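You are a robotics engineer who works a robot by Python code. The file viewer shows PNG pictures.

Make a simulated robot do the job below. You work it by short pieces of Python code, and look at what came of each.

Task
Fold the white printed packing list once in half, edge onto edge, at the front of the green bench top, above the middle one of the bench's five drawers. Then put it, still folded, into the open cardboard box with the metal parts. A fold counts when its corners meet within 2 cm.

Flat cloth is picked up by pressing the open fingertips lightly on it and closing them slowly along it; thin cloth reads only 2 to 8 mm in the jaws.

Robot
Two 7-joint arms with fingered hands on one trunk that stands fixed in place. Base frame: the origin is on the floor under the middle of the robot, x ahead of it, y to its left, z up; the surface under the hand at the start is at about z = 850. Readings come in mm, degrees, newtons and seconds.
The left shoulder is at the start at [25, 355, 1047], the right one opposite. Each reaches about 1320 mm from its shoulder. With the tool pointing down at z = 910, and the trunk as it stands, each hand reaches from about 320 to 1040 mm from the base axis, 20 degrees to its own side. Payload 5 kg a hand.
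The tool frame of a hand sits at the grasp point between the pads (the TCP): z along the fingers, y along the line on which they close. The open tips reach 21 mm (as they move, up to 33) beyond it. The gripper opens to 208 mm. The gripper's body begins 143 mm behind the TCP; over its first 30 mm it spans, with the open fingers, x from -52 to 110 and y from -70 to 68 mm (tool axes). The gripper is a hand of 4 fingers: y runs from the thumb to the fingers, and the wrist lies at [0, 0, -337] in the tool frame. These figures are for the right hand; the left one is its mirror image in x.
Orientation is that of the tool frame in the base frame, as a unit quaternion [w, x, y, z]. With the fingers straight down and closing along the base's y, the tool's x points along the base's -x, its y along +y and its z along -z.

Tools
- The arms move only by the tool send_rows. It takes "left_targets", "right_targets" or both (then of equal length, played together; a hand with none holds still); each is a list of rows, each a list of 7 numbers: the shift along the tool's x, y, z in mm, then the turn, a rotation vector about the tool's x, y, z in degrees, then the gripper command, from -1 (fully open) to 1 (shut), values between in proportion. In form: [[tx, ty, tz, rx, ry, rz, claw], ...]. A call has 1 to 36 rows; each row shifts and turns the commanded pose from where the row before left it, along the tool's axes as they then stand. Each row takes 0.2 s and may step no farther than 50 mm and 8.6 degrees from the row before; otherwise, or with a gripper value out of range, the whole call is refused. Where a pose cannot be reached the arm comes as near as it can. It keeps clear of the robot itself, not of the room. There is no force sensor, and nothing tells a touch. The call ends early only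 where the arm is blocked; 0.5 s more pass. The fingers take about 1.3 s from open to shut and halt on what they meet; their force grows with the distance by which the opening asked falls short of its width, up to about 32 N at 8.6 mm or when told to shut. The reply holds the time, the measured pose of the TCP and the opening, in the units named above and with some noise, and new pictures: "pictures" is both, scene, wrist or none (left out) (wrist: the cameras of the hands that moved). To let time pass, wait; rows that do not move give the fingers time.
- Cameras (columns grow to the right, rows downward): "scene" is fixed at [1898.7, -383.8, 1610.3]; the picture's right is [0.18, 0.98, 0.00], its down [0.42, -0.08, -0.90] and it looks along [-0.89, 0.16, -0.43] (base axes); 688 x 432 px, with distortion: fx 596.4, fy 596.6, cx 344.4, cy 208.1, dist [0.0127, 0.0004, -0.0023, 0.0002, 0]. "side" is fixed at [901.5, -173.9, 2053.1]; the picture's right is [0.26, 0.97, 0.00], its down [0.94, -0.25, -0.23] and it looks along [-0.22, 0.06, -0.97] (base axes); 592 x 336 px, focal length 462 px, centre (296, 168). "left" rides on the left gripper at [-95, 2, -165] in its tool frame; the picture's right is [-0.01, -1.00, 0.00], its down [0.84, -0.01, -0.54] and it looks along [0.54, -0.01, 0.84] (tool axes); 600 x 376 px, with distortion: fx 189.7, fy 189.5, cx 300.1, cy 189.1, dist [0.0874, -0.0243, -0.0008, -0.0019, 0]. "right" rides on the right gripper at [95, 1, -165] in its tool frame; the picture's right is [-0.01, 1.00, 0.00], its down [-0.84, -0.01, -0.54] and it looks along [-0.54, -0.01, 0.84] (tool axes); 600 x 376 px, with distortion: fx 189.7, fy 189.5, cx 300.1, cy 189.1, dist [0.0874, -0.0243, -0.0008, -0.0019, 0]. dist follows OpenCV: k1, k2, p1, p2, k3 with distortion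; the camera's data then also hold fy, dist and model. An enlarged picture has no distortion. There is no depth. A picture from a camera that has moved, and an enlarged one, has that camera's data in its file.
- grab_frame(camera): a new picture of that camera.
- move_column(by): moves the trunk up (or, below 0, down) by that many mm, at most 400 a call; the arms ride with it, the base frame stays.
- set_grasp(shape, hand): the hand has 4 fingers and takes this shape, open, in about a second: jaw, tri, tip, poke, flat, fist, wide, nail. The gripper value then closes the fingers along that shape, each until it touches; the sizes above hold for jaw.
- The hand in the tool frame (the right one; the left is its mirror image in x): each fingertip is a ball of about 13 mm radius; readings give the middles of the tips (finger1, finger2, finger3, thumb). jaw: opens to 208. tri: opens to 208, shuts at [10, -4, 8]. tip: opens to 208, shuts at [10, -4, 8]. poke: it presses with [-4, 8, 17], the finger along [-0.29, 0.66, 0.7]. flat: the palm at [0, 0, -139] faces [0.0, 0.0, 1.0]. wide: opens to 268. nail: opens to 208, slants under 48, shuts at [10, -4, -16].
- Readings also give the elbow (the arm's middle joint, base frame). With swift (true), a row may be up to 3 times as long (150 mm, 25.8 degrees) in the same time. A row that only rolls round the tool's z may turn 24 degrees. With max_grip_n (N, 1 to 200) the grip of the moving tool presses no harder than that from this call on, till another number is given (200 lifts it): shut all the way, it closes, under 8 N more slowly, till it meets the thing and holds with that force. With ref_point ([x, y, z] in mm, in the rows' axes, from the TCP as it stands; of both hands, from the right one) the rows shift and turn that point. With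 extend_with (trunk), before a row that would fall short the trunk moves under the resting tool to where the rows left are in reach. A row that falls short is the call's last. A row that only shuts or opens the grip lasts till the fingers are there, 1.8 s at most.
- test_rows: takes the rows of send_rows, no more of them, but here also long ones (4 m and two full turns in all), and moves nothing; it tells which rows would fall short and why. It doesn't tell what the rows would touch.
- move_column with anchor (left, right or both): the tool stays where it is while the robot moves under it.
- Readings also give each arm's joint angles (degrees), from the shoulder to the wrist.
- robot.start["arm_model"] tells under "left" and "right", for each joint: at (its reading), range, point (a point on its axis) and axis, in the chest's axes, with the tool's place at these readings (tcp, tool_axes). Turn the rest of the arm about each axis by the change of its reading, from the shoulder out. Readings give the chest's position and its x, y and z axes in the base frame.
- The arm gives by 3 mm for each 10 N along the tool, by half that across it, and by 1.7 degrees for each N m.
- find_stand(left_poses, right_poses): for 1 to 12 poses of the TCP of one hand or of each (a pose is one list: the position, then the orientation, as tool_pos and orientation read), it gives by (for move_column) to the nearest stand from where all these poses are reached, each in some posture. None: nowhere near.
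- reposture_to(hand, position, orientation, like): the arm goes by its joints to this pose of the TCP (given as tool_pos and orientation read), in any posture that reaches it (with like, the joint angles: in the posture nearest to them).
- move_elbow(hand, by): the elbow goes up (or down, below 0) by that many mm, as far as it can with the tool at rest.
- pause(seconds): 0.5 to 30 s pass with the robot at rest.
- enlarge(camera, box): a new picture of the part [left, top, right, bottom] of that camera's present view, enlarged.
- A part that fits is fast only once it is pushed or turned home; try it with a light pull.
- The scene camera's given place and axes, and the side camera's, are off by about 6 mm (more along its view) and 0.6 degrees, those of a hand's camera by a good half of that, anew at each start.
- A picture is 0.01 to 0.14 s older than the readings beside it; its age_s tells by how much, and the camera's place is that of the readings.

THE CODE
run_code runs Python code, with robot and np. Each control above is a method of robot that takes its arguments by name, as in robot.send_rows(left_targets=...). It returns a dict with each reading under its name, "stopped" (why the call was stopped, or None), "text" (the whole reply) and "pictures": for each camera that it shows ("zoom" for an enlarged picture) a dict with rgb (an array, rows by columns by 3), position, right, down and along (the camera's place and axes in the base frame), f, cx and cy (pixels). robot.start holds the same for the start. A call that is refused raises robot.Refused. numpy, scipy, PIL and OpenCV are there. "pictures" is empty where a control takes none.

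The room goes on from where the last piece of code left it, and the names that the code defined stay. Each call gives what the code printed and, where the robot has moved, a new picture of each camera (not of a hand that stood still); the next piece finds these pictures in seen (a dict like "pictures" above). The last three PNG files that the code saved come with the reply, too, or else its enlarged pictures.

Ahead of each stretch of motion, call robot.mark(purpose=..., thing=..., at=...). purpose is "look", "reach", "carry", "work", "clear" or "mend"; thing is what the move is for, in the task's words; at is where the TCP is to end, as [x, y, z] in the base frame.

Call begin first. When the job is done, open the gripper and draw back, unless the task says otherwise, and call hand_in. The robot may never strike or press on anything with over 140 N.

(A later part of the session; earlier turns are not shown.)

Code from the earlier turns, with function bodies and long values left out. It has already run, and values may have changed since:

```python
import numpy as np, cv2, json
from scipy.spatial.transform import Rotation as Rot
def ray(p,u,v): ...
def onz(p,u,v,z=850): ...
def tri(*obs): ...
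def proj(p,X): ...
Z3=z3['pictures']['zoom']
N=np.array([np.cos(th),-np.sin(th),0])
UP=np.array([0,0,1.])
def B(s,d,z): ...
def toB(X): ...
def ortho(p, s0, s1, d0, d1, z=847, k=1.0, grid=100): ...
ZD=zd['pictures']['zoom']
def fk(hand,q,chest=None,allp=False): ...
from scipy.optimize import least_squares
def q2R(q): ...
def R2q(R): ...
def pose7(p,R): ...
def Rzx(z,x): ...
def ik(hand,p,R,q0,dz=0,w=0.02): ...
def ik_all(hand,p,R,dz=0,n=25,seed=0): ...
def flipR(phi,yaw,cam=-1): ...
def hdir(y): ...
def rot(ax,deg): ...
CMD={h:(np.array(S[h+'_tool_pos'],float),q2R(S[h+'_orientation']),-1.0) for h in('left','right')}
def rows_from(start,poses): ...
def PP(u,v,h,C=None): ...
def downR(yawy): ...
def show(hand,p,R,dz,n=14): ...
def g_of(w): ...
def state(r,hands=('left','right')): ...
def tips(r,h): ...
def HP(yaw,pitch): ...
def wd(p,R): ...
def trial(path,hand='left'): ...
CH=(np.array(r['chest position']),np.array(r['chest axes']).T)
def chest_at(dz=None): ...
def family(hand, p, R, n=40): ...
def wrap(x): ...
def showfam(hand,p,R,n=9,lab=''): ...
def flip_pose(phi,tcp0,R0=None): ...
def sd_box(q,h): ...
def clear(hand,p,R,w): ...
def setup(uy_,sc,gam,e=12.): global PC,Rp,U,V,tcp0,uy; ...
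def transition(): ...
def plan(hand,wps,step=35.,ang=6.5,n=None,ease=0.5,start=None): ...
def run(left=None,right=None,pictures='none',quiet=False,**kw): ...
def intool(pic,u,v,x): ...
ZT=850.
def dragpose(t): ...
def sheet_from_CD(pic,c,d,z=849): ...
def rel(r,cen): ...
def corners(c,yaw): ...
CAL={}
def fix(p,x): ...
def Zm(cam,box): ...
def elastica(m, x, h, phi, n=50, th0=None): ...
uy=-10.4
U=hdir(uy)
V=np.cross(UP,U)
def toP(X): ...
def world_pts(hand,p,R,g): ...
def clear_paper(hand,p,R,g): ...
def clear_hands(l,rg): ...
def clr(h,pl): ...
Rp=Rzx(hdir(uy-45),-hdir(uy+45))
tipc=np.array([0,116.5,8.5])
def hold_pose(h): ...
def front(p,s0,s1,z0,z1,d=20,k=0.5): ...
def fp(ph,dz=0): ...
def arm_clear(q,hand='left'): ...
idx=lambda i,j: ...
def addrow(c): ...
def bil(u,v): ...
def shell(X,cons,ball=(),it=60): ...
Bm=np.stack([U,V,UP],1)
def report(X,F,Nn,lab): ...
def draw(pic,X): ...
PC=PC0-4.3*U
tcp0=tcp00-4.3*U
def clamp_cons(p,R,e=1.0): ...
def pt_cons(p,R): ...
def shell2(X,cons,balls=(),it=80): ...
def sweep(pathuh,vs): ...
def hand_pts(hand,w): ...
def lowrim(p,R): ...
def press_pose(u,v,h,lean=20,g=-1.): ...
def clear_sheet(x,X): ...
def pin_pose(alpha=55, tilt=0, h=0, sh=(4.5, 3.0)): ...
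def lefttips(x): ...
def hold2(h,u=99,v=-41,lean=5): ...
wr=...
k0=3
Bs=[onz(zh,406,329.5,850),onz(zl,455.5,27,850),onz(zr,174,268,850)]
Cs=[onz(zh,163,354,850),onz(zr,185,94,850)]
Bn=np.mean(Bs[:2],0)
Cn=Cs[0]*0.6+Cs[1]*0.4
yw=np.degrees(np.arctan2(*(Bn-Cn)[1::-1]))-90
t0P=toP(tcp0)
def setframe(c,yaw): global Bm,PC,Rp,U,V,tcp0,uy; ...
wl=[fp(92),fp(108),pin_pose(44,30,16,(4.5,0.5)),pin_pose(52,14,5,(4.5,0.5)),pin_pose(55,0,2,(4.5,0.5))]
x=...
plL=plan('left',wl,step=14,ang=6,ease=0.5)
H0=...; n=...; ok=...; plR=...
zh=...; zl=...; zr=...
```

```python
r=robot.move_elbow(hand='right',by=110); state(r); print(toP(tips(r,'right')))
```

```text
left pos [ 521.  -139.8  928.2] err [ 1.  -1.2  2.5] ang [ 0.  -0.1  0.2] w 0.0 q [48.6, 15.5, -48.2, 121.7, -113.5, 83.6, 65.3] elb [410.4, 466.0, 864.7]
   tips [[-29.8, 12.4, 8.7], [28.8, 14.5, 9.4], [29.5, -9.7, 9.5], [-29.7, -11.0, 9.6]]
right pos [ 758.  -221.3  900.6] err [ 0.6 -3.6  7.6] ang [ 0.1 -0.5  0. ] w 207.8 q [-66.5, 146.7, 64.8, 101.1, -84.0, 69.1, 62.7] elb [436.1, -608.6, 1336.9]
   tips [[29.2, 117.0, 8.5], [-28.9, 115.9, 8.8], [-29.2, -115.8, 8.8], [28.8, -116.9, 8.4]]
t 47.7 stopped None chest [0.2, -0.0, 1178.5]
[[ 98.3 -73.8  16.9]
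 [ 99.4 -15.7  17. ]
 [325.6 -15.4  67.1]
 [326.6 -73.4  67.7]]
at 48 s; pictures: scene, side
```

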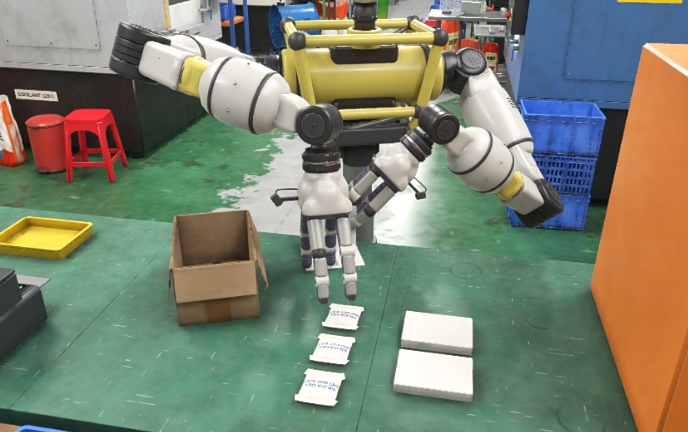

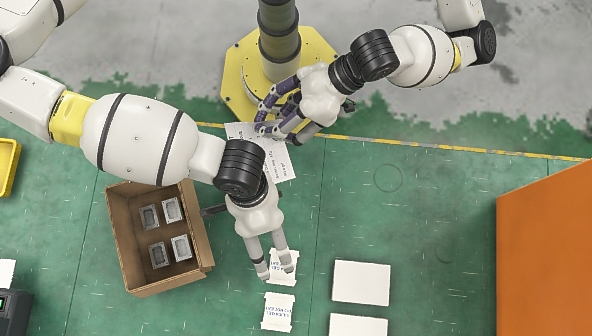

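```python
print(r['text'])
q0=np.array(r['right_joint angles']); print(fk('right',q0,CH)[0])
def sweep_q3(hand,p,R,q0,q3s):
    for q3 in q3s:
        def f(x):
            q=np.r_[x[:2],q3,x[2:]]; pp,RR=fk(hand,q,CH); return np.r_[pp-p,300*Rot.from_matrix(R.T@RR).as_rotvec()]
        s=least_squares(f,np.r_[q0[:2],q0[3:]]); q0=np.r_[s.x[:2],q3,s.x[2:]]
        print(q0.round(1),fk(hand,q0,CH,True)[2][3].round(0),np.linalg.norm(s.fun).round(1))
sweep_q3('right',H0[0],H0[1],q0,range(65,150,10)); print()
sweep_q3('right',H0[0],H0[1],q0,range(55,-60,-15))
```

```text
t: 47.7
left_tool_pos: [521.0, -139.8, 928.2]
left_orientation: [-0.213, -0.549, 0.735, -0.336]
left_gripper_width: 0.0
left_shape: jaw
left_fingertips: [[-29.8, 12.4, 8.7], [28.8, 14.5, 9.4], [29.5, -9.7, 9.5], [-29.7, -11.0, 9.6]]
left_joint angles: [48.6, 15.5, -48.2, 121.7, -113.5, 83.6, 65.3]
left_elbow: [410.4, 466.0, 864.7]
right_tool_pos: [758.0, -221.3, 900.6]
right_orientation: [-0.079, 0.715, -0.691, 0.075]
right_gripper_width: 207.8
right_shape: jaw
right_fingertips: [[29.2, 117.0, 8.5], [-28.9, 115.9, 8.8], [-29.2, -115.8, 8.8], [28.8, -116.9, 8.4]]
right_joint angles: [-66.5, 146.7, 64.8, 101.1, -84.0, 69.1, 62.7]
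right_elbow: [436.1, -608.6, 1336.9]
right hand out of reach, approached as far as the arm can: row 1
trunk travel left (down, up): [-555.0, 66.0]
chest position: [0.2, -0.0, 1178.5]
chest axes: [[1.0, 0.0, -0.0014], [0.0, 1.0, 0.0], [0.0014, 0.0, 1.0]]
[ 758.3 -219.   901.8]
[-67.4 146.9  65.  100.8 -84.3  69.3  62.9] [ 437. -605. 1334.] 0.0
[-74.7 144.7  75.  100.8 -89.7  76.2  63.3] [ 444. -620. 1283.] 0.0
[-82.2 143.6  85.  100.8 -94.7  82.9  63. ] [ 449. -627. 1232.] 0.0
[-89.8 143.6  95.  100.8 -99.6  89.4  62.2] [ 452. -627. 1181.] 0.0
[ -97.3  144.7  105.   100.8 -104.7   95.9   60.8] [ 454. -620. 1131.] 0.0
[-104.7  146.9  115.   100.8 -110.3  102.5   58.7] [ 455. -605. 1079.] 0.0
[-111.7  150.4  125.   100.8 -116.8  109.4   55.5] [ 453. -580. 1027.] 0.0
[-118.4  155.4  135.   100.8 -124.9  116.5   50.9] [ 449. -543.  975.] 0.0
[-124.3  162.   145.   100.8 -135.4  123.6   44. ] [ 442. -492.  925.] 0.0

[-60.3 150.4  55.  100.8 -78.1  61.8  61.6] [ 429. -580. 1385.] 0.0
[-50.6 158.5  40.  100.8 -65.7  49.7  56.8] [ 412. -520. 1461.] 0.0
[-42.7 170.4  25.  100.8 -44.9  37.1  44.2] [ 388. -424. 1525.] 0.0
[-37.9 186.   10.  100.8  -7.1  29.2  15.3] [ 360. -296. 1554.] 0.0
[-37.1 202.6  -5.  100.8  35.5  33.7 -18.3] [ 335. -162. 1531.] 0.0
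[-40.7 216.7 -20.  100.8  60.1  45.4 -34.8] [ 318.  -61. 1470.] 0.0
[-47.7 226.8 -35.  100.8  73.3  56.6 -41. ] [ 310.    2. 1400.] 0.0
[-56.9 233.3 -50.  100.8  81.5  65.8 -43.3] [ 308.   36. 1336.] 0.0
at 48 s; pictures: none, as the robot has not moved
```

```python
def q1need(x):
    def f(y):
        q=np.r_[y[0],146.5,y[1:]]; pp,RR=fk('right',q,CH); return np.r_[pp-x[0],300*Rot.from_matrix(x[1].T@RR).as_rotvec()]
    s=least_squares(f,[-55,50,105,-80,66,65]); return round(s.x[0],1),round(float(np.linalg.norm(s.fun)),1)
def hold3(h,u,v,lean,yaw=0):
    R=rot(UP,yaw)@rot(V,-lean)@downR(uy+180); return (PP(u,v,13+h)-R@tipc,R,-1.)
for lean,yaw in((12,0),(14,0),(16,0),(18,0),(12,-5),(14,-4)):
    x=hold3(-2.5,98,-41,lean,yaw); print(lean,yaw,q1need(x),clear_hands(pin_pose(55,0,0,(4.5,0.5)),x),trial([x],'right')[:60])
print([q1need(press_pose(5,v,13,20)) for v in(-40,0,35)],q1need(hold3(10,125,-48,15)),q1need(hold3(90,120,-55,18)))
print('C',toP(onz(zh,101,330,850)),'B',toP(onz(zh,525,287,850)),toP(onz(zl,466,45,850)),toP(onz(zr,70,331,850)))
```

```text
12 0 (np.float64(-68.6), 0.0) -3.0 every row is in reach
14 0 (np.float64(-66.2), 0.0) -6.0 every row is in reach
16 0 (np.float64(-64.1), 0.0) -8.0 every row is in reach
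18 0 (np.float64(-62.3), 0.0) -10.0 every row is in reach
12 -5 (np.float64(-67.6), 0.0) -1.0 every row is in reach
14 -4 (np.float64(-65.7), 0.0) -4.0 every row is in reach
[(np.float64(-50.8), 0.0), (np.float64(-59.6), 0.0), (np.float64(-72.9), 0.0)] (np.float64(-67.2), 0.0) (np.float64(-56.3), 0.0)
C [105.2 -73.9   0. ] B [105.9  73.3   0. ] [104.1  74.1   0. ] [103.9  77.3   0. ]
at 48 s; pictures: scene, side
```

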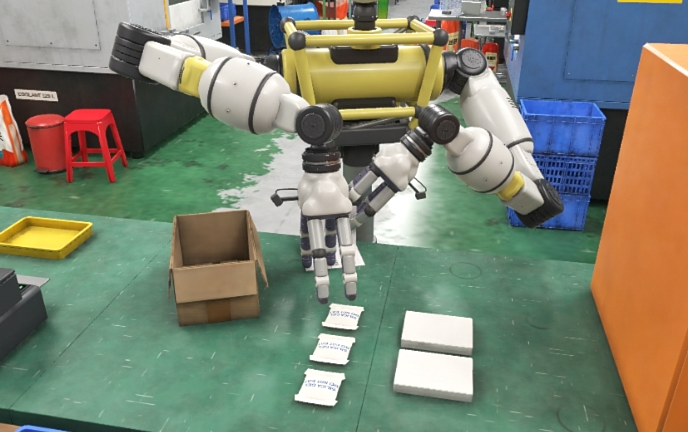

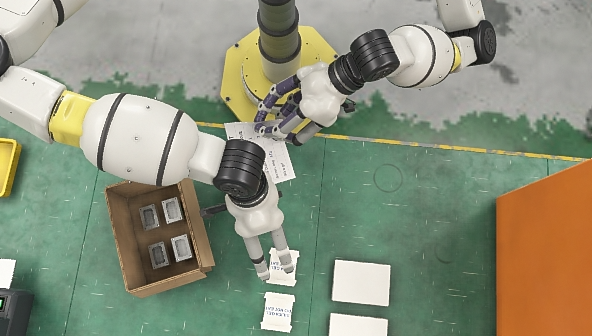

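```python
CH0=(np.array(r['chest position']),np.array(r['chest axes']).T)
for dz in(-40,-70,-100,-130):
    CH=(CH0[0]+[0,0,dz],CH0[1])
    qq,e=ik('left',*pin_pose(55,0,0,(4.5,0.5))[:2],np.array([60,5,-50,75,-75,100,70.]))
    print(dz,'hold',[q1need(hold3(-2.5,98,-41,l))[0] for l in(6,9)],'off',q1need(hold3(10,125,-48,9))[0],'press',[q1need(press_pose(5,v,13,20))[0] for v in(0,20,40)],'left',qq.round(0),round(e,1),arm_clear(qq))
CH=CH0
```

```text
-40 hold [np.float64(-77.1), np.float64(-70.4)] off -76.3 press [np.float64(-55.9), np.float64(-62.3), np.float64(-73.7)] left [ 70.   4. -57.  77. -86. 100. 118.] 0.0 120.0
-70 hold [np.float64(-77.0), np.float64(-69.0)] off -77.3 press [np.float64(-53.2), np.float64(-59.6), np.float64(-71.8)] left [ 72.   4. -56.  77. -84. 101. 119.] 0.0 112.0
-100 hold [np.float64(-78.8), np.float64(-68.2)] off -77.7 press [np.float64(-50.7), np.float64(-57.3), np.float64(-71.5)] left [ 74.   4. -56.  77. -82. 102. 120.] 0.0 105.0
-130 hold [np.float64(-76.5), np.float64(-68.1)] off -75.4 press [np.float64(-48.5), np.float64(-55.3), np.float64(-70.9)] left [ 76.   3. -55.  76. -81. 103. 121.] 0.0 97.0
at 48 s; pictures: none, as the robot has not moved
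```

```python
x=hold3(-2.5,98,-41,15.5)
t=robot.test_rows(right_targets=rows_from(CMD['right'],[x])); print(t['text'])
print(x[0]+np.array(r['right_fingertips'])@x[1].T)
```

```text
every row is in reach
right fingertips at the last pose, as now bent (base frame): [[645.0, -252.0, 868.0], [644.0, -194.0, 869.0], [867.0, -187.0, 932.0], [870.0, -245.0, 933.0]]
[[ 645.8 -250.7  860.4]
 [ 645.  -192.6  860.4]
 [ 868.1 -184.7  922.3]
 [ 871.  -242.7  923. ]]
at 48 s; pictures: scene, side
```

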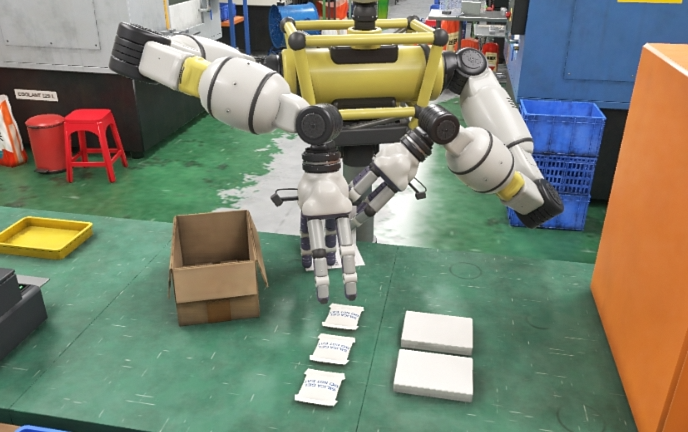

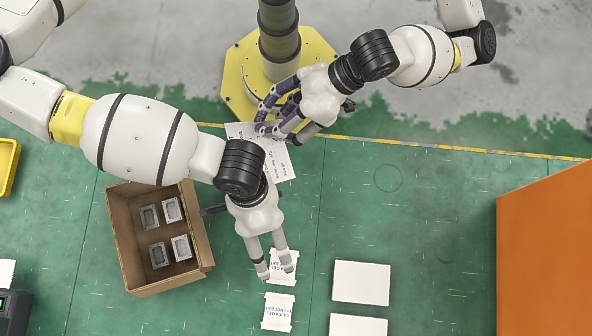

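```python
CMD['right']=(np.array([758.0,-221.0,900.8]),q2R(r['right_orientation']),-1.0)
plR=plan('right',[hold3(3,98,-41,15.5),hold3(-2.5,98,-41,15.5)],n=3,ease=0.3)
robot.mark(purpose='mend',thing='packing list: hold its far edge again',at=[float(x) for x in plR[-1][0]])
r=run(right=plR); print(toP(tips(r,'right')))
if toP(tips(r,'right'))[:2,2].max()<14.6:
    setframe(PC-28*V,uy)
    plL=plan('left',[fp(90),fp(108)],step=14,ang=6,ease=0.6)
    plR=plan('right',[hold3(-2.5,98,-41,9)],n=len(plL),ease=0.6)
    print(len(plL),q1need(plR[-1]),clr('right',plR),min(clear_hands(a_,b_) for a_,b_ in zip(plL,plR)))
    t=robot.test_rows(left_targets=rows_from(CMD['left'],plL),right_targets=rows_from(CMD['right'],plR))['text']; print(t)
    if t.startswith('every'):
        robot.mark(purpose='work',thing='packing list: fold it in half',at=[float(x) for x in pin_pose(55,0,0,(4.5,0.5))[0]])
        r=run(left=plL,right=plR); print(toP(tips(r,'right')),toP(tips(r,'left')))
        zl=Zm('left',[240,30,440,220]); zh=Zm('scene',[280,215,380,282]); zr=Zm('right',[360,110,600,260])
```

```text
right pos [ 754.6 -215.9  901. ] err [-0.6  1.9  1.2] ang [ 0.2  0.5 -0.1] w 207.8 q [-64.6, 146.7, 62.4, 103.9, -86.1, 66.2, 65.8] elb [432.1, -605.0, 1350.0]
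   tips [[29.2, 117.0, 8.5], [-29.9, 116.9, 8.8], [-29.2, -115.8, 8.8], [28.8, -116.9, 8.4]]
t 48.8 stopped None chest [0.0, -0.4, 1178.4]
[[ 96.6 -67.9  12.4]
 [ 96.9  -8.8  12.3]
 [321.6 -10.2  72.6]
 [322.5 -68.2  73.1]]
8 (np.float64(-65.6), 0.0) [ -3. 123. 516.  40.] 26.0
every row is in reach
left fingertips at the last pose, as now bent (base frame): [[549.0, -158.0, 904.0], [562.0, -200.0, 943.0], [585.0, -199.0, 935.0], [571.0, -158.0, 895.0]]
right fingertips at the last pose, as now bent (base frame): [[645.0, -277.0, 862.0], [643.0, -219.0, 862.0], [873.0, -211.0, 897.0], [876.0, -269.0, 898.0]]
left pos [ 569.9 -172.   925.3] err [ 0.1 -0.7  0.7] ang [ 0.  -0.1  0.1] w 0.0 q [50.7, 6.8, -42.7, 101.4, -101.2, 90.4, 82.4] elb [430.6, 389.1, 877.0]
   tips [[-29.8, 12.4, 8.7], [28.8, 14.5, 9.4], [29.5, -9.7, 9.5], [-29.7, -11.0, 9.6]]
right pos [ 759.1 -244.7  888.1] err [-0.8  1.   1. ] ang [-0.1  0.5 -0. ] w 207.6 q [-66.1, 146.4, 62.2, 98.3, -79.4, 69.3, 57.6] elb [431.4, -611.7, 1341.1]
   tips [[29.0, 117.2, 8.4], [-29.9, 116.9, 8.8], [-29.2, -115.8, 8.8], [28.8, -116.9, 8.4]]
t 50.9 stopped None chest [0.0, 1.1, 1176.6]
[[ 96.3 -69.   12.5]
 [ 96.7 -10.1  12.1]
 [326.8 -10.8  46.5]
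 [327.8 -68.8  47.1]] [[ 4.1 54.  53.2]
 [14.8 12.  92.8]
 [38.  11.5 85.8]
 [26.2 53.3 45.5]]
at 51 s; pictures: scene, right, left, side, 362_zoom.png, 363_zoom.png, 364_zoom.png
```

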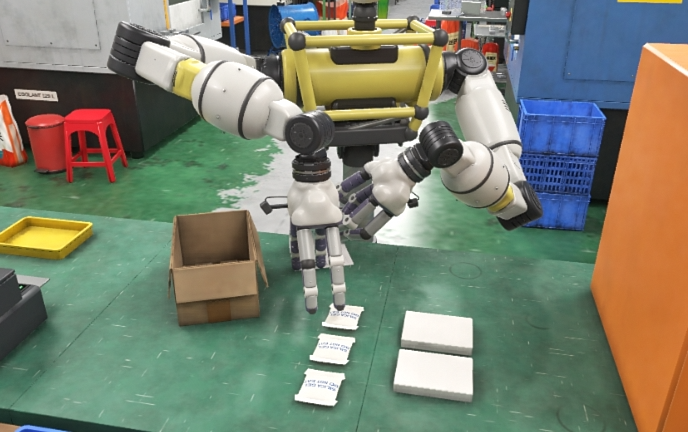

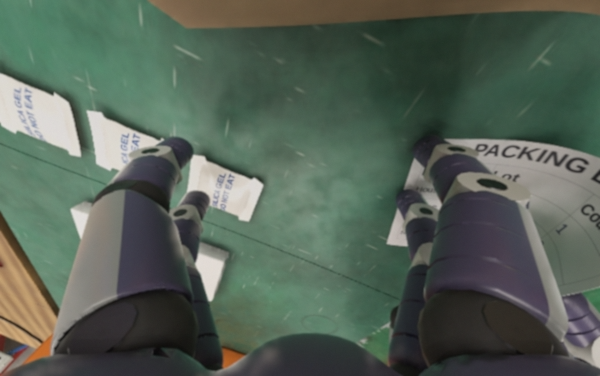

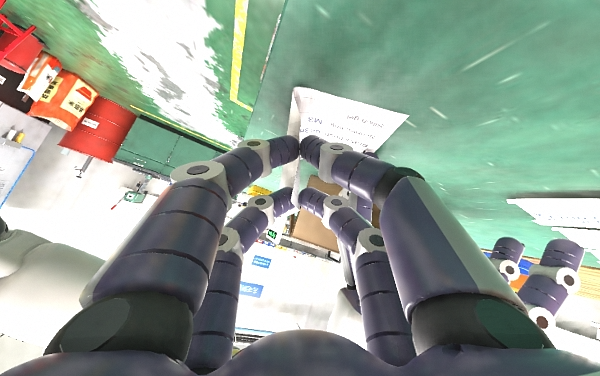

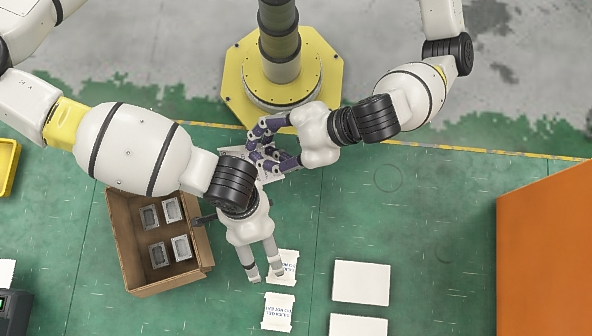

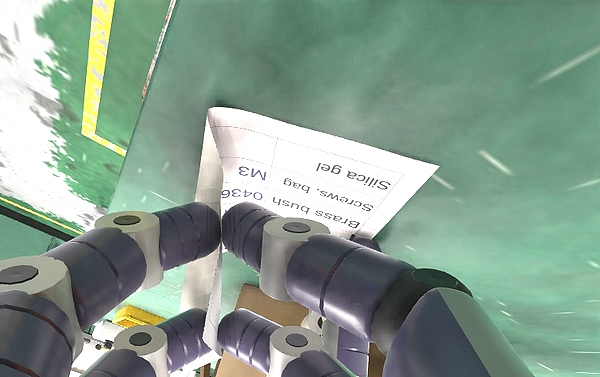

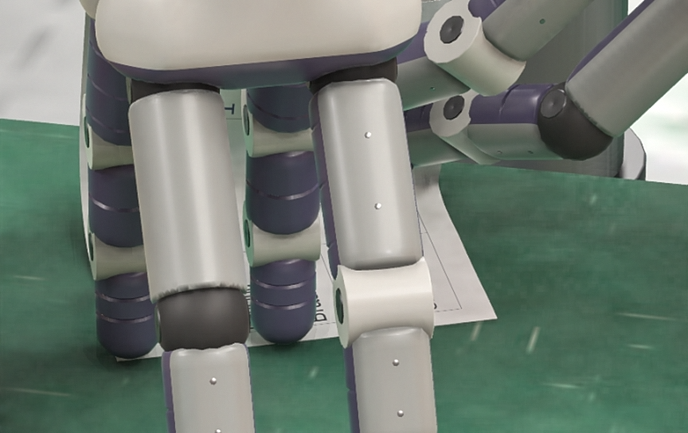

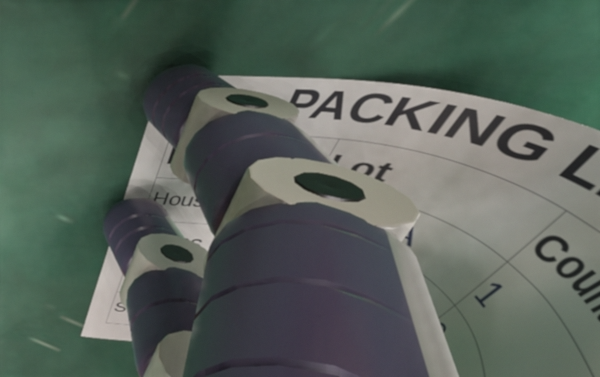

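```python
zs=Zm('side',[215,125,305,190])
print('C',toP(onz(zh,117,361,850)),'B',toP(onz(zh,497,318.5,850)),toP(onz(zl,440.5,166,850)),toP(onz(zr,80,336,850)))
print('left edge',[toP(onz(zl,*q,850)) for q in((300,126),(250,112),(212,107))])
print('right edge',[toP(onz(zr,*q,850)) for q in((222,75),(280,77))],'far edge',toP(onz(zr,135,160,850)))
```

```text
C [100.3 -73.4   0. ] B [98.1 74.1  0. ] [98.3 72.9  0. ] [97.7 77.2  0. ]
left edge [array([34.9, 71.9,  0. ]), array([11.5, 71.4,  0. ]), array([-6.6, 67.5,  0. ])]
right edge [array([ 77.4, -72.1,   0. ]), array([ 57.1, -72.1,   0. ])] far edge [ 98.7 -33.6   0. ]
at 51 s; pictures: 366_zoom.png
```

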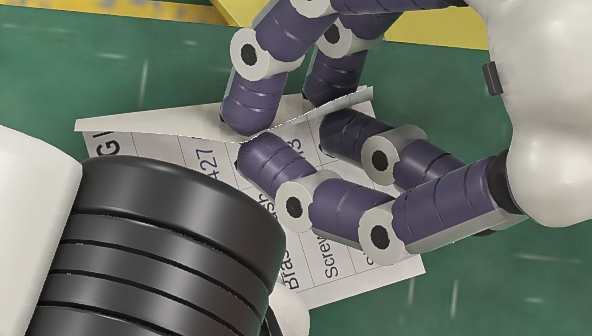

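```python
setframe(PC-5.8*U,uy+0.8)
SHF=(4.0,0.5)
wl=[pin_pose(43,32,18,SHF),pin_pose(52,14,5,SHF),pin_pose(56,0,-1.5,SHF)]
plL=plan('left',wl,step=14,ang=6,ease=0.6)
print(len(plL),[int(clear_hands(x,CMD['right'])) for x in plL],lefttips(plL[-1]),toP(tips(r,'right'))[:2])
t=trial(plL); print(t)
if t.startswith('every'):
    robot.mark(purpose='work',thing='packing list: fold it in half, edge onto edge',at=[float(x) for x in plL[-1][0]])
    r=run(left=plL); print(toP(tips(r,'right')),toP(tips(r,'left')))
    zl=Zm('left',[200,60,420,240]); zh=Zm('scene',[280,215,380,282]); zr=Zm('right',[360,100,600,260])
```

```text
13 [23, 20, 18, 15, 12, 10, 9, 7, 6, 6, 5, 4, 3] [[39.6 45.7 24.6]
 [80.   4.1 25.2]
 [93.8 17.8 12.1]
 [53.3 59.4 11.5]] [[101.1 -70.5  12.5]
 [102.3 -11.6  12.1]]
every row is in reach
left pos [ 610.5 -173.8  877.8] err [ 0.2 -1.1  2.7] ang [0.3 0.1 0.1] w 0.0 q [65.3, 0.4, -54.4, 76.3, -92.8, 100.9, 118.0] elb [489.9, 330.3, 983.9]
   tips [[-29.8, 12.4, 8.7], [28.8, 14.5, 9.4], [29.5, -9.7, 9.5], [-29.8, -10.5, 10.7]]
t 54.1 stopped None chest [-0.3, 1.1, 1177.1]
[[101.4 -70.6  12.2]
 [103.4 -13.3  12.1]
 [332.4 -14.9  47.2]
 [332.8 -72.9  47.9]] [[39.3 45.2 27.6]
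 [79.4  2.3 27.9]
 [94.  16.1 14.4]
 [51.9 57.9 13.2]]
at 54 s; pictures: scene, left, side, 369_zoom.png, 370_zoom.png, 371_zoom.png
```

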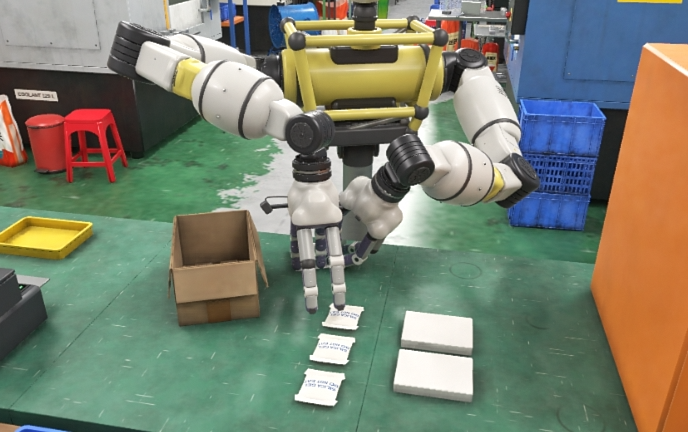

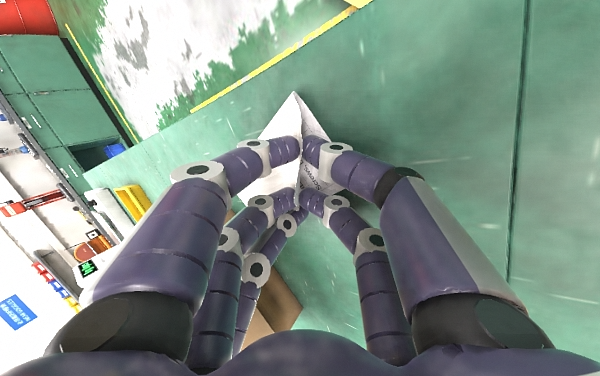

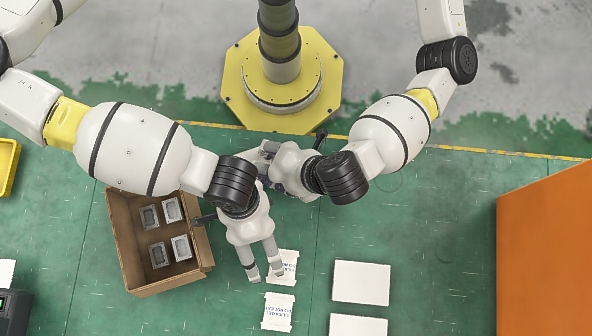

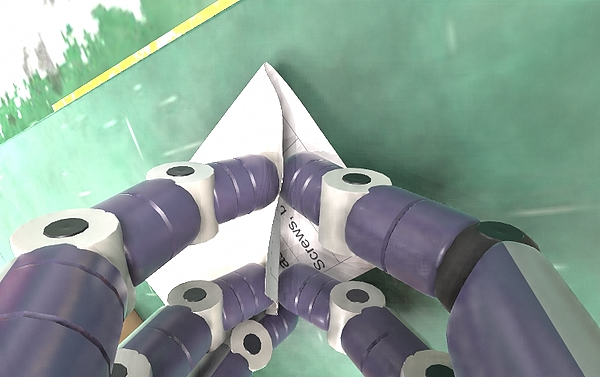

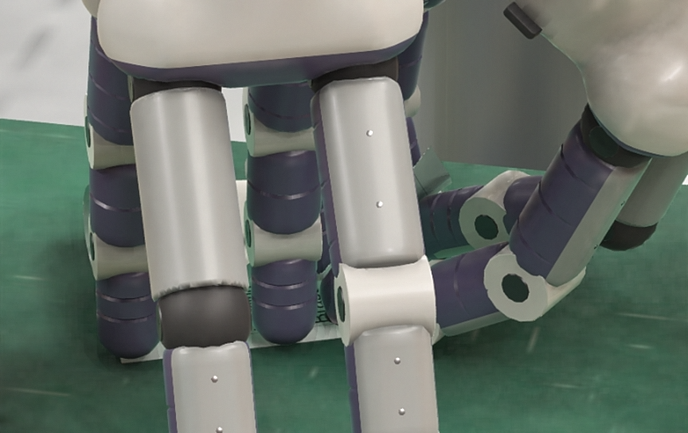

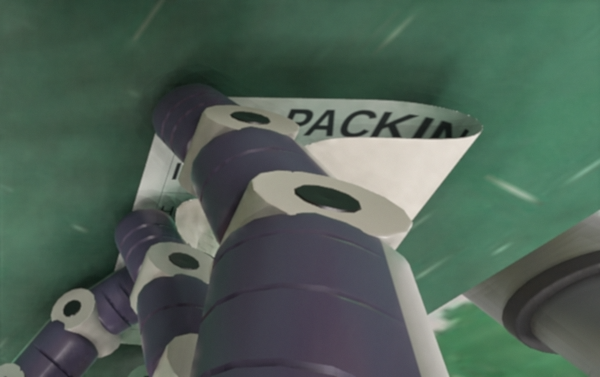

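```python
for z in(852,858,864): print(z,'left end',toP(onz(zl,266,62,z)),'right end',toP(onz(zr,482,125,z)),toP(onz(zl,131,262,z)))
print('loop left end',toP(tri((zl,266,62),(zr,397,250))[0]))
print('C',toP(onz(zh,121,363,850)),'right edge',toP(onz(zr,240,97,850)),toP(onz(zr,390,101,850)))
vp=-37
wr=[hold3(5,110,-45,11.5),hold3(24,121,-50,15),hold3(68,100,-54,18),press_pose(50,-48,88,20),press_pose(27,vp,52,20),press_pose(21,vp,33,20),press_pose(12,vp,22,20),press_pose(7,vp,15,20)]
plR=plan('right',wr,step=17,ease=0.5)
print(len(plR),[int(clear_hands(CMD['left'],x)) for x in plR],[float(q1need(x)[0]) for x in plR[:6]],clr('right',plR))
print(trial(plR,'right'))
print([(v,clear_hands(CMD['left'],press_pose(6,v,13,20)),clear_hands(CMD['left'],press_pose(6,v,13,28))) for v in(-8,10,25,40)])
```

```text
852 left end [-0.4 71.6  2. ] right end [-11.  -63.3   2. ] [  13.6 -126.5    2. ]
858 left end [ 2.1 75.1  8. ] right end [ -5.  -65.5   8. ] [  15.6 -115.7    8. ]
864 left end [ 4.6 78.7 14. ] right end [  1.1 -67.7  14. ] [  17.6 -104.8   14. ]
loop left end [-38.6  30.9 -46.9]
C [106.8 -73.6   0. ] right edge [ 77.1 -71.8   0. ] [ 23.  -71.4   0. ]
17 [6, 8, 13, 15, 14, 10, 4, -1, -3, 4, 10, 15, 19, 20, 16, 14, 10] [-64.1, -62.4, -60.7, -58.5, -56.0, -52.9] [  2.  58. 536.  46.]
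every row is in reach
[(-8, np.float64(-14.0), np.float64(-11.0)), (10, np.float64(-20.0), np.float64(-24.0)), (25, np.float64(-20.0), np.float64(-24.0)), (40, np.float64(-10.0), np.float64(-12.0))]
at 55 s; pictures: scene, side
```

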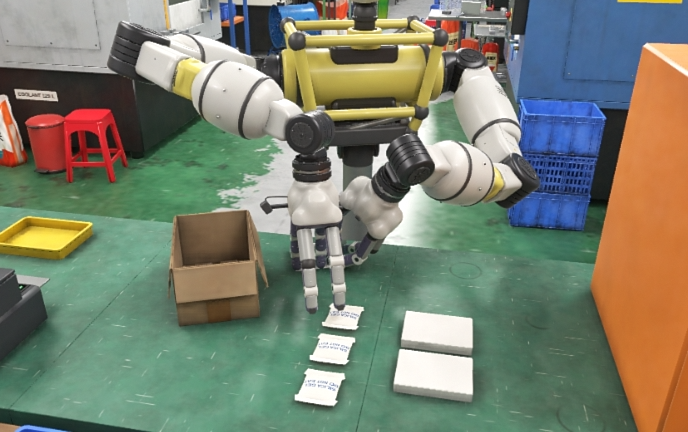

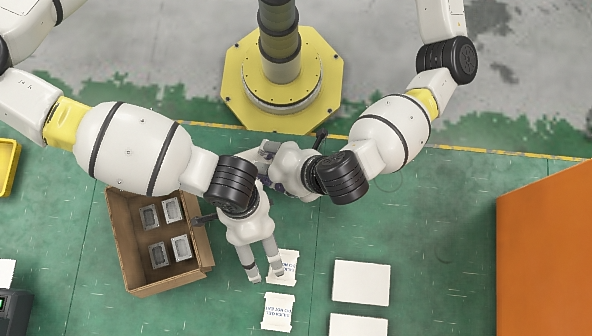

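```python
wr=[hold3(5,110,-45,11.5),hold3(24,121,-54,15),hold3(64,100,-64,18),press_pose(50,-60,82,20),press_pose(27,vp-3,52,20),press_pose(21,vp,33,20),press_pose(13,vp,22,20),press_pose(8,vp,15,20)]
plR=plan('right',wr,step=17,ease=0.5)
Lp=pin_pose(56,-1,-3.8,SHF)
print(len(plR),[int(clear_hands(Lp,x)) for x in plR],clr('right',plR))
r=run(left=[Lp]); print(toP(tips(r,'left')))
robot.mark(purpose='work',thing='packing list: crease the fold',at=[float(x) for x in press_pose(7,vp,13)[0]])
r=run(right=plR); print(toP(tips(r,'right')),toP(tips(r,'left')))
zl=Zm('left',[200,60,420,240]); zh=Zm('scene',[280,215,380,282]); zr=Zm('right',[300,100,500,260])
```

```text
17 [4, 7, 13, 16, 17, 15, 11, 7, 6, 12, 16, 18, 20, 20, 16, 13, 9] [  1.  59. 536.  38.]
left pos [ 611.5 -173.2  877.5] err [ 1.1 -0.5  5.2] ang [ 0.2 -0.  -0.1] w 0.0 q [65.6, 0.0, -54.6, 75.2, -92.5, 101.4, 117.9] elb [496.0, 326.2, 984.5]
   tips [[-29.8, 12.4, 8.7], [29.1, 13.0, 9.9], [29.5, -9.7, 9.5], [-29.8, -10.5, 10.7]]
t 55.4 stopped None chest [0.5, 0.1, 1177.7]
[[40.4 45.9 27.8]
 [81.1  3.3 25.9]
 [94.8 16.7 13.6]
 [52.9 58.7 13.4]]
right pos [ 654.6 -241.9  913.9] err [-2.7  1.6  1.1] ang [ 0.1  0.1 -0. ] w 207.7 q [-58.8, 138.6, 60.3, 123.1, -95.0, 65.8, 78.0] elb [373.0, -671.1, 1371.3]
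   tips [[29.0, 117.2, 8.4], [-29.3, 117.3, 8.7], [-29.2, -115.8, 8.8], [28.8, -116.9, 8.4]]
t 59.2 stopped None chest [1.3, -0.2, 1178.1]
[[  4.6 -64.1  16. ]
 [  4.7  -5.8  15.7]
 [223.8  -6.1  95.2]
 [224.7 -64.1  95.8]] [[40.6 45.6 27.7]
 [81.4  3.1 26. ]
 [95.  16.5 13.7]
 [53.  58.4 13.3]]
at 59 s; pictures: scene, right, side, 377_zoom.png, 378_zoom.png, 379_zoom.png
```

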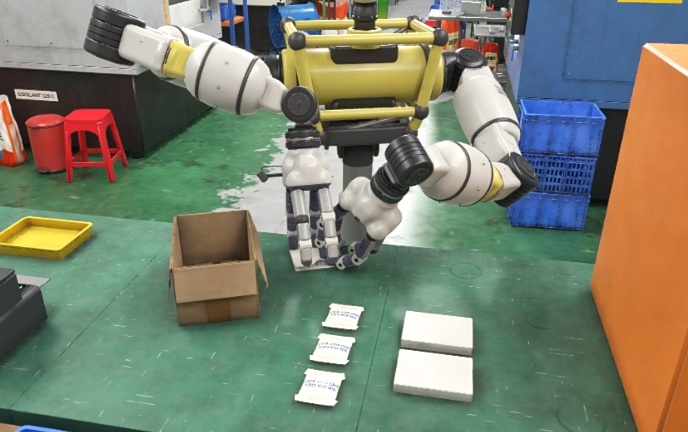

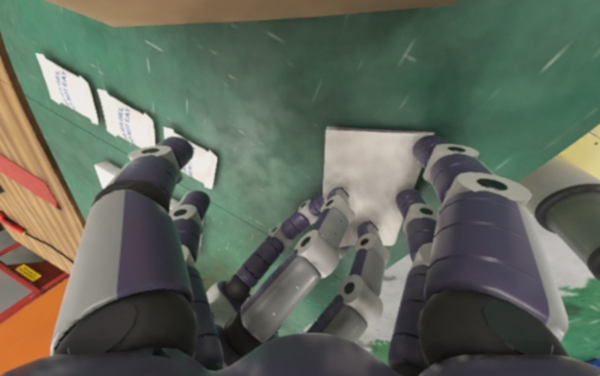

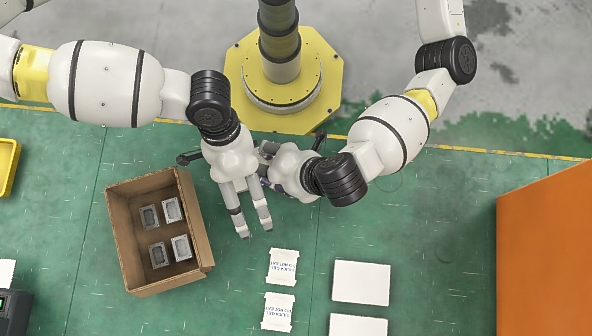

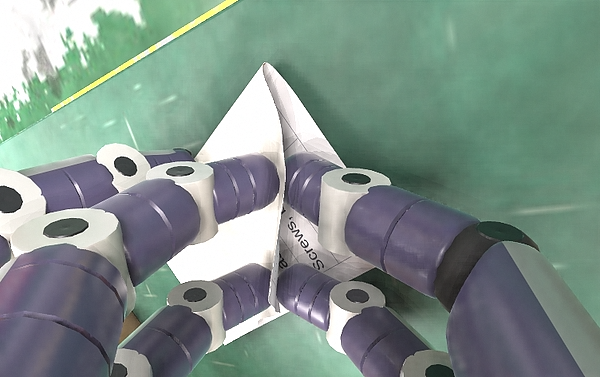

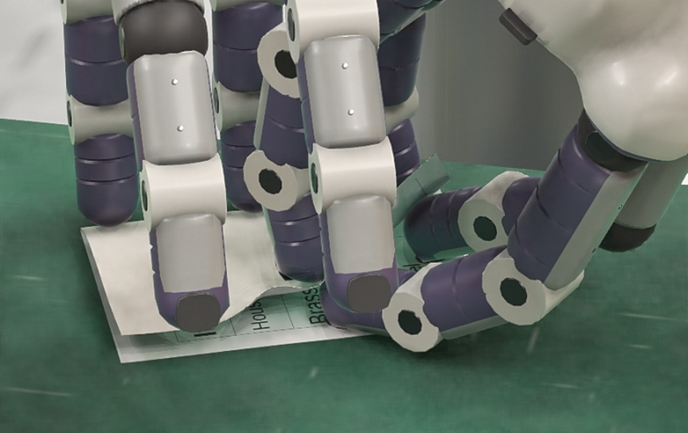

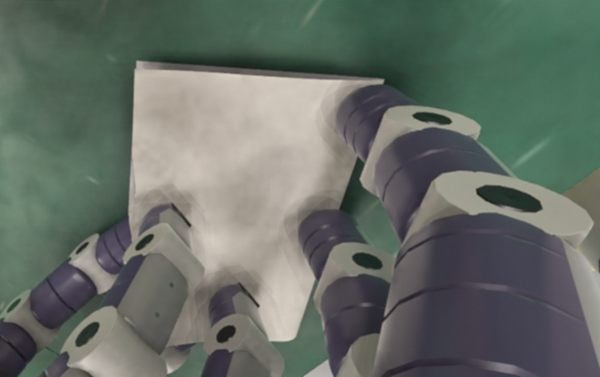

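```python
r=run(right=[press_pose(8.5,vp,12,20),press_pose(8.5,vp,9,20),press_pose(8.5,vp,7,20),press_pose(8.5,vp,7,20)]); print(toP(tips(r,'right'))[:2])
zl0=Zm('left',[240,70,340,140])
r=run(right=[press_pose(8.5,vp,14,20),press_pose(8.5,vp+3,24,20),press_pose(8.5,vp+5,30,20)]); print(toP(tips(r,'right'))[:2])
zl=Zm('left',[200,60,420,240]); zh=Zm('scene',[280,232,340,275]); zr=Zm('right',[320,100,480,250])
```

```text
right pos [ 656.3 -242.6  908.6] err [-1.5  0.9  3.8] ang [0.1 1.1 0.2] w 207.6 q [-57.0, 140.0, 57.5, 122.1, -92.8, 63.5, 77.0] elb [375.7, -657.2, 1382.3]
   tips [[28.6, 116.2, 8.6], [-28.9, 115.9, 9.1], [-29.2, -115.8, 8.8], [28.8, -116.9, 8.4]]
t 60.4 stopped None chest [1.2, -0.1, 1177.8]
[[  6.5 -64.8  12.8]
 [  6.8  -7.3  12.6]]
right pos [ 656.6 -236.5  929.5] err [-1.   2.   1.7] ang [ 0.1  0.2 -0. ] w 207.7 q [-55.1, 140.3, 58.0, 122.4, -91.8, 64.1, 77.3] elb [370.8, -657.6, 1396.3]
   tips [[29.2, 117.8, 7.8], [-29.5, 116.9, 8.7], [-29.2, -115.8, 8.8], [28.8, -116.9, 8.4]]
t 61.4 stopped None chest [1.3, -0.1, 1177.8]
[[  6.  -59.   32.2]
 [  7.1  -0.3  31.8]]
at 61 s; pictures: scene, right, side, 384_zoom.png, 385_zoom.png, 386_zoom.png
```

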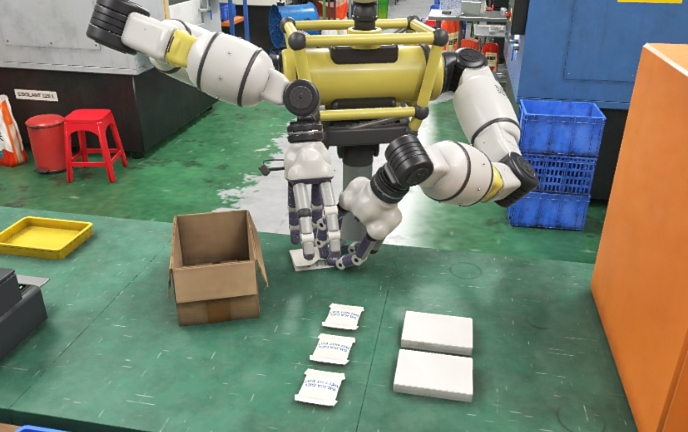

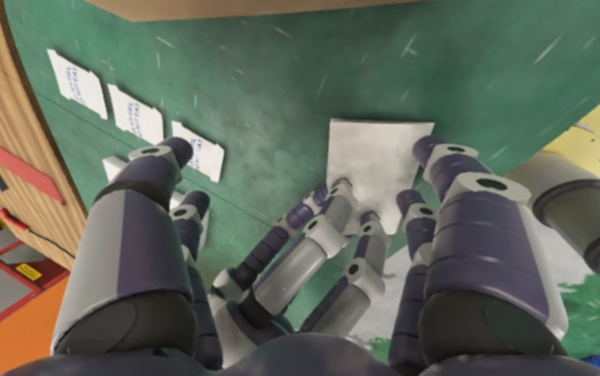

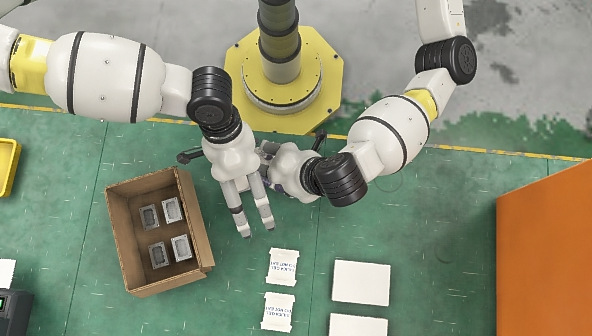

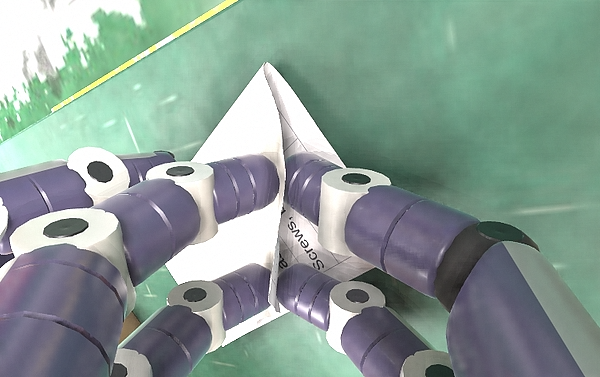

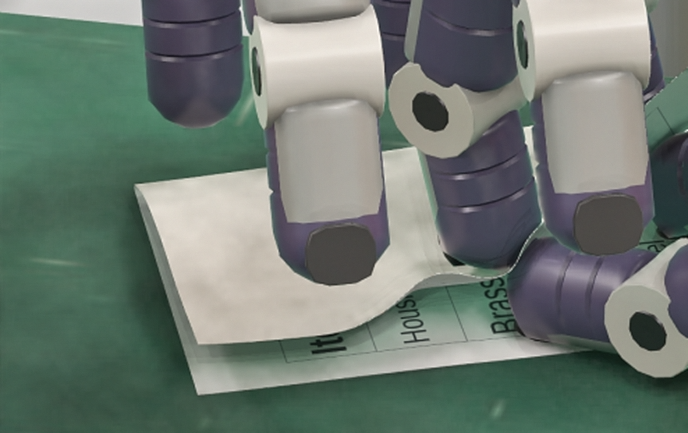

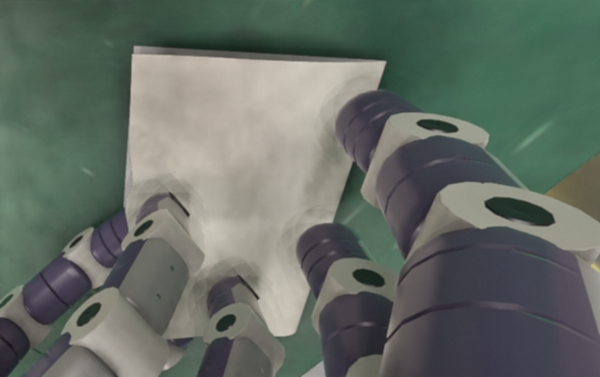

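```python
FOLD=dict(uy=uy,PC=PC.copy())
print('PC',PC,uy,'fold ends',toB(PP(0,74,0)),toB(PP(0,-74,0)),'centre',toB(PP(52,0,0)))
# metal parts' height
for A3,AD in(((299,106),(445,219)),((318,186),(443,255)),((271,200),(413,256))): print('part',tri((fix(Z3,CAL['side']),*A3),(ZD,*AD)))
# pick-up layout
psi=-54.; U2=hdir(psi); V2=np.cross(UP,U2)
piv=PP(11,64,0); inner=14*U2-4*V2; pv=11*U2+64*V2
PC2=B(toB(piv)[0],-21-(inner-pv)@N,ZT)-pv
print('pivot',toB(piv),'->',toB(PC2+pv),'centroid',toB(PC2+52.5*U2))
Rk=Rzx(U2,-V2); tk=PC2+14*U2-33*V2-9*U2; prek=tk-48*U2
print('pinch tcp',tk,'wd',wd(tk,Rk),wd(prek,Rk))
qk,e=ik('left',prek,Rk,np.array([-16,10,-37,135,-144,30,-35.])); print(qk,e)
back=(U+V)/2**.5
Lp=CMD['left']
rel=[(Lp[0]+[0,0,7],Lp[1],1.0),(Lp[0]+[0,0,11]-3*back,Lp[1],g_of(8)),(Lp[0]+[0,0,14]-4*back,Lp[1],g_of(16)),(Lp[0]+[0,0,17]-2*back,Lp[1],g_of(24))]
wout=(Lp[0]+[0,0,24]+78*back,Lp[1],g_of(28))
qs,e=ik('left',wout[0],wout[1],np.array(r['left_joint angles'])); print(qs,e)
Hh=press_pose(9,-32,10,20)
for t in np.linspace(0,1,11):
    q=qs+(qk-qs)*t; p,R,pts=fk('left',q,CH,True)
    print(round(t,1),toP(p).round(0),'yaw %.0f pitch %.0f'%(np.degrees(np.arctan2(R[1,2],R[0,2])),-np.degrees(np.arcsin(R[2,2]))),R[2,1].round(2),wd(p,R),clear('left',p,R,30)[0],clear_hands((p,R,0.7),Hh),pts[3].round(0))
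```

```text
PC [ 541.1 -212.1  850. ] 2.746936259482214 fold ends [-137.6   24.   850. ] [-273.3   83.1  850. ] centre [-184.7  101.2  850. ]
part (array([ 632.7, -458.4,  900.9]), [8.3, 8.3])
part (array([ 726.3, -455.6,  880.7]), [2.9, 2.9])
part (array([ 727.7, -513.5,  880.8]), [3.2, 3.2])
pivot [-142.4   38.1  850. ] -> [-142.4   13.7  850. ] centroid [-218.7   13.4  850. ]
pinch tcp [ 444.3 -191.1  850. ] wd 483 449
[ -21.7    5.8  -40.1  134.4 -150.1   29.9  -36.4] 0.0016969195654739065
[ 68.2   3.1 -52.5  70.8 -90.6 104.4 112.3] 0.001178652799889166
0.0 [126.  91.  46.] yaw -134 pitch 56 0.56 842 10.0 35.0 [ 502.  353. 1009.]
0.1 [ 99.  53. -22.] yaw -124 pitch 53 0.56 813 -64.0 47.0 [470. 356. 937.]
0.2 [ 66.  17. -75.] yaw -116 pitch 48 0.48 781 -121.0 3.0 [427. 359. 870.]
0.3 [  31.  -14. -111.] yaw -108 pitch 43 0.32 746 -140.0 9.0 [374. 362. 810.]
0.4 [  -4.  -38. -130.] yaw -100 pitch 36 0.09 710 -134.0 45.0 [313. 365. 760.]
0.5 [ -35.  -52. -134.] yaw -93 pitch 30 -0.18 671 -111.0 23.0 [245. 368. 720.]
0.6 [ -62.  -55. -125.] yaw -86 pitch 23 -0.44 630 -82.0 28.0 [171. 371. 690.]
0.7 [ -83.  -46. -104.] yaw -79 pitch 17 -0.67 587 -54.0 45.0 [ 93. 374. 673.]
0.8 [-100.  -22.  -75.] yaw -71 pitch 10 -0.85 543 -21.0 51.0 [ 14. 377. 668.]
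0.9 [-112.   15.  -40.] yaw -63 pitch 5 -0.96 496 11.0 67.0 [-65. 380. 675.]
1.0 [-122.   66.   -0.] yaw -54 pitch -0 -1.0 449 48.0 99.0 [-142.  383.  695.]
at 61 s; pictures: none, as the robot has not moved
```

```python
print([int(clear_hands(x,Hh)) for x in rel+[wout]],[lefttips(x)[2:,2].round(0).tolist() for x in rel])
robot.mark(purpose='work',thing='packing list: press the fold',at=[float(x) for x in Hh[0]])
r=run(right=[press_pose(9,-35,20,20),press_pose(9,-35,12,20),press_pose(9,-35,8.5,20)]); print(toP(tips(r,'right'))[:2])
robot.mark(purpose='clear',thing='packing list: let go of its corner',at=[float(x) for x in wout[0]])
plL=rel+plan('left',[wout],step=16,ease=0.6,start=rel[-1])
r=run(left=plL); print(toP(tips(r,'left')))
zl=Zm('left',[220,60,400,220]); zh=Zm('scene',[280,228,365,285]); zr=Zm('right',[300,100,480,270])
```

```text
[1, -1, -4, -5, 35] [[16.0, 16.0], [20.0, 20.0], [23.0, 23.0], [26.0, 26.0]]
right pos [ 655.7 -239.5  909.7] err [-2.5  2.   3.4] ang [ 0.2  0.9 -0.1] w 207.7 q [-56.3, 140.4, 56.8, 122.4, -93.0, 62.8, 77.7] elb [375.1, -653.3, 1391.5]
   tips [[29.1, 116.2, 7.8], [-29.5, 116.9, 8.7], [-29.2, -115.8, 8.8], [28.8, -116.9, 8.4]]
t 62.3 stopped None chest [1.3, -0.2, 1177.9]
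[[  5.9 -61.6  14.1]
 [  5.6  -3.   13.3]]
left pos [ 662.9 -115.9  896.9] err [ 0.1 -0.9  0.6] ang [-0.1 -0.1  0.1] w 27.2 q [71.0, 5.0, -57.6, 71.1, -85.9, 100.7, 112.5] elb [509.8, 369.3, 1029.7]
   tips [[-29.3, 27.0, 8.2], [29.2, 27.8, 8.4], [28.6, -25.5, 7.4], [-28.9, -26.7, 7.9]]
t 65.0 stopped None chest [1.5, -0.3, 1178.1]
[[ 86.6  91.7  55.6]
 [127.4  49.9  55. ]
 [158.3  82.3  26.1]
 [118.1 123.4  25.9]]
at 65 s; pictures: scene, right, left, side, 390_zoom.png, 391_zoom.png, 392_zoom.png
```

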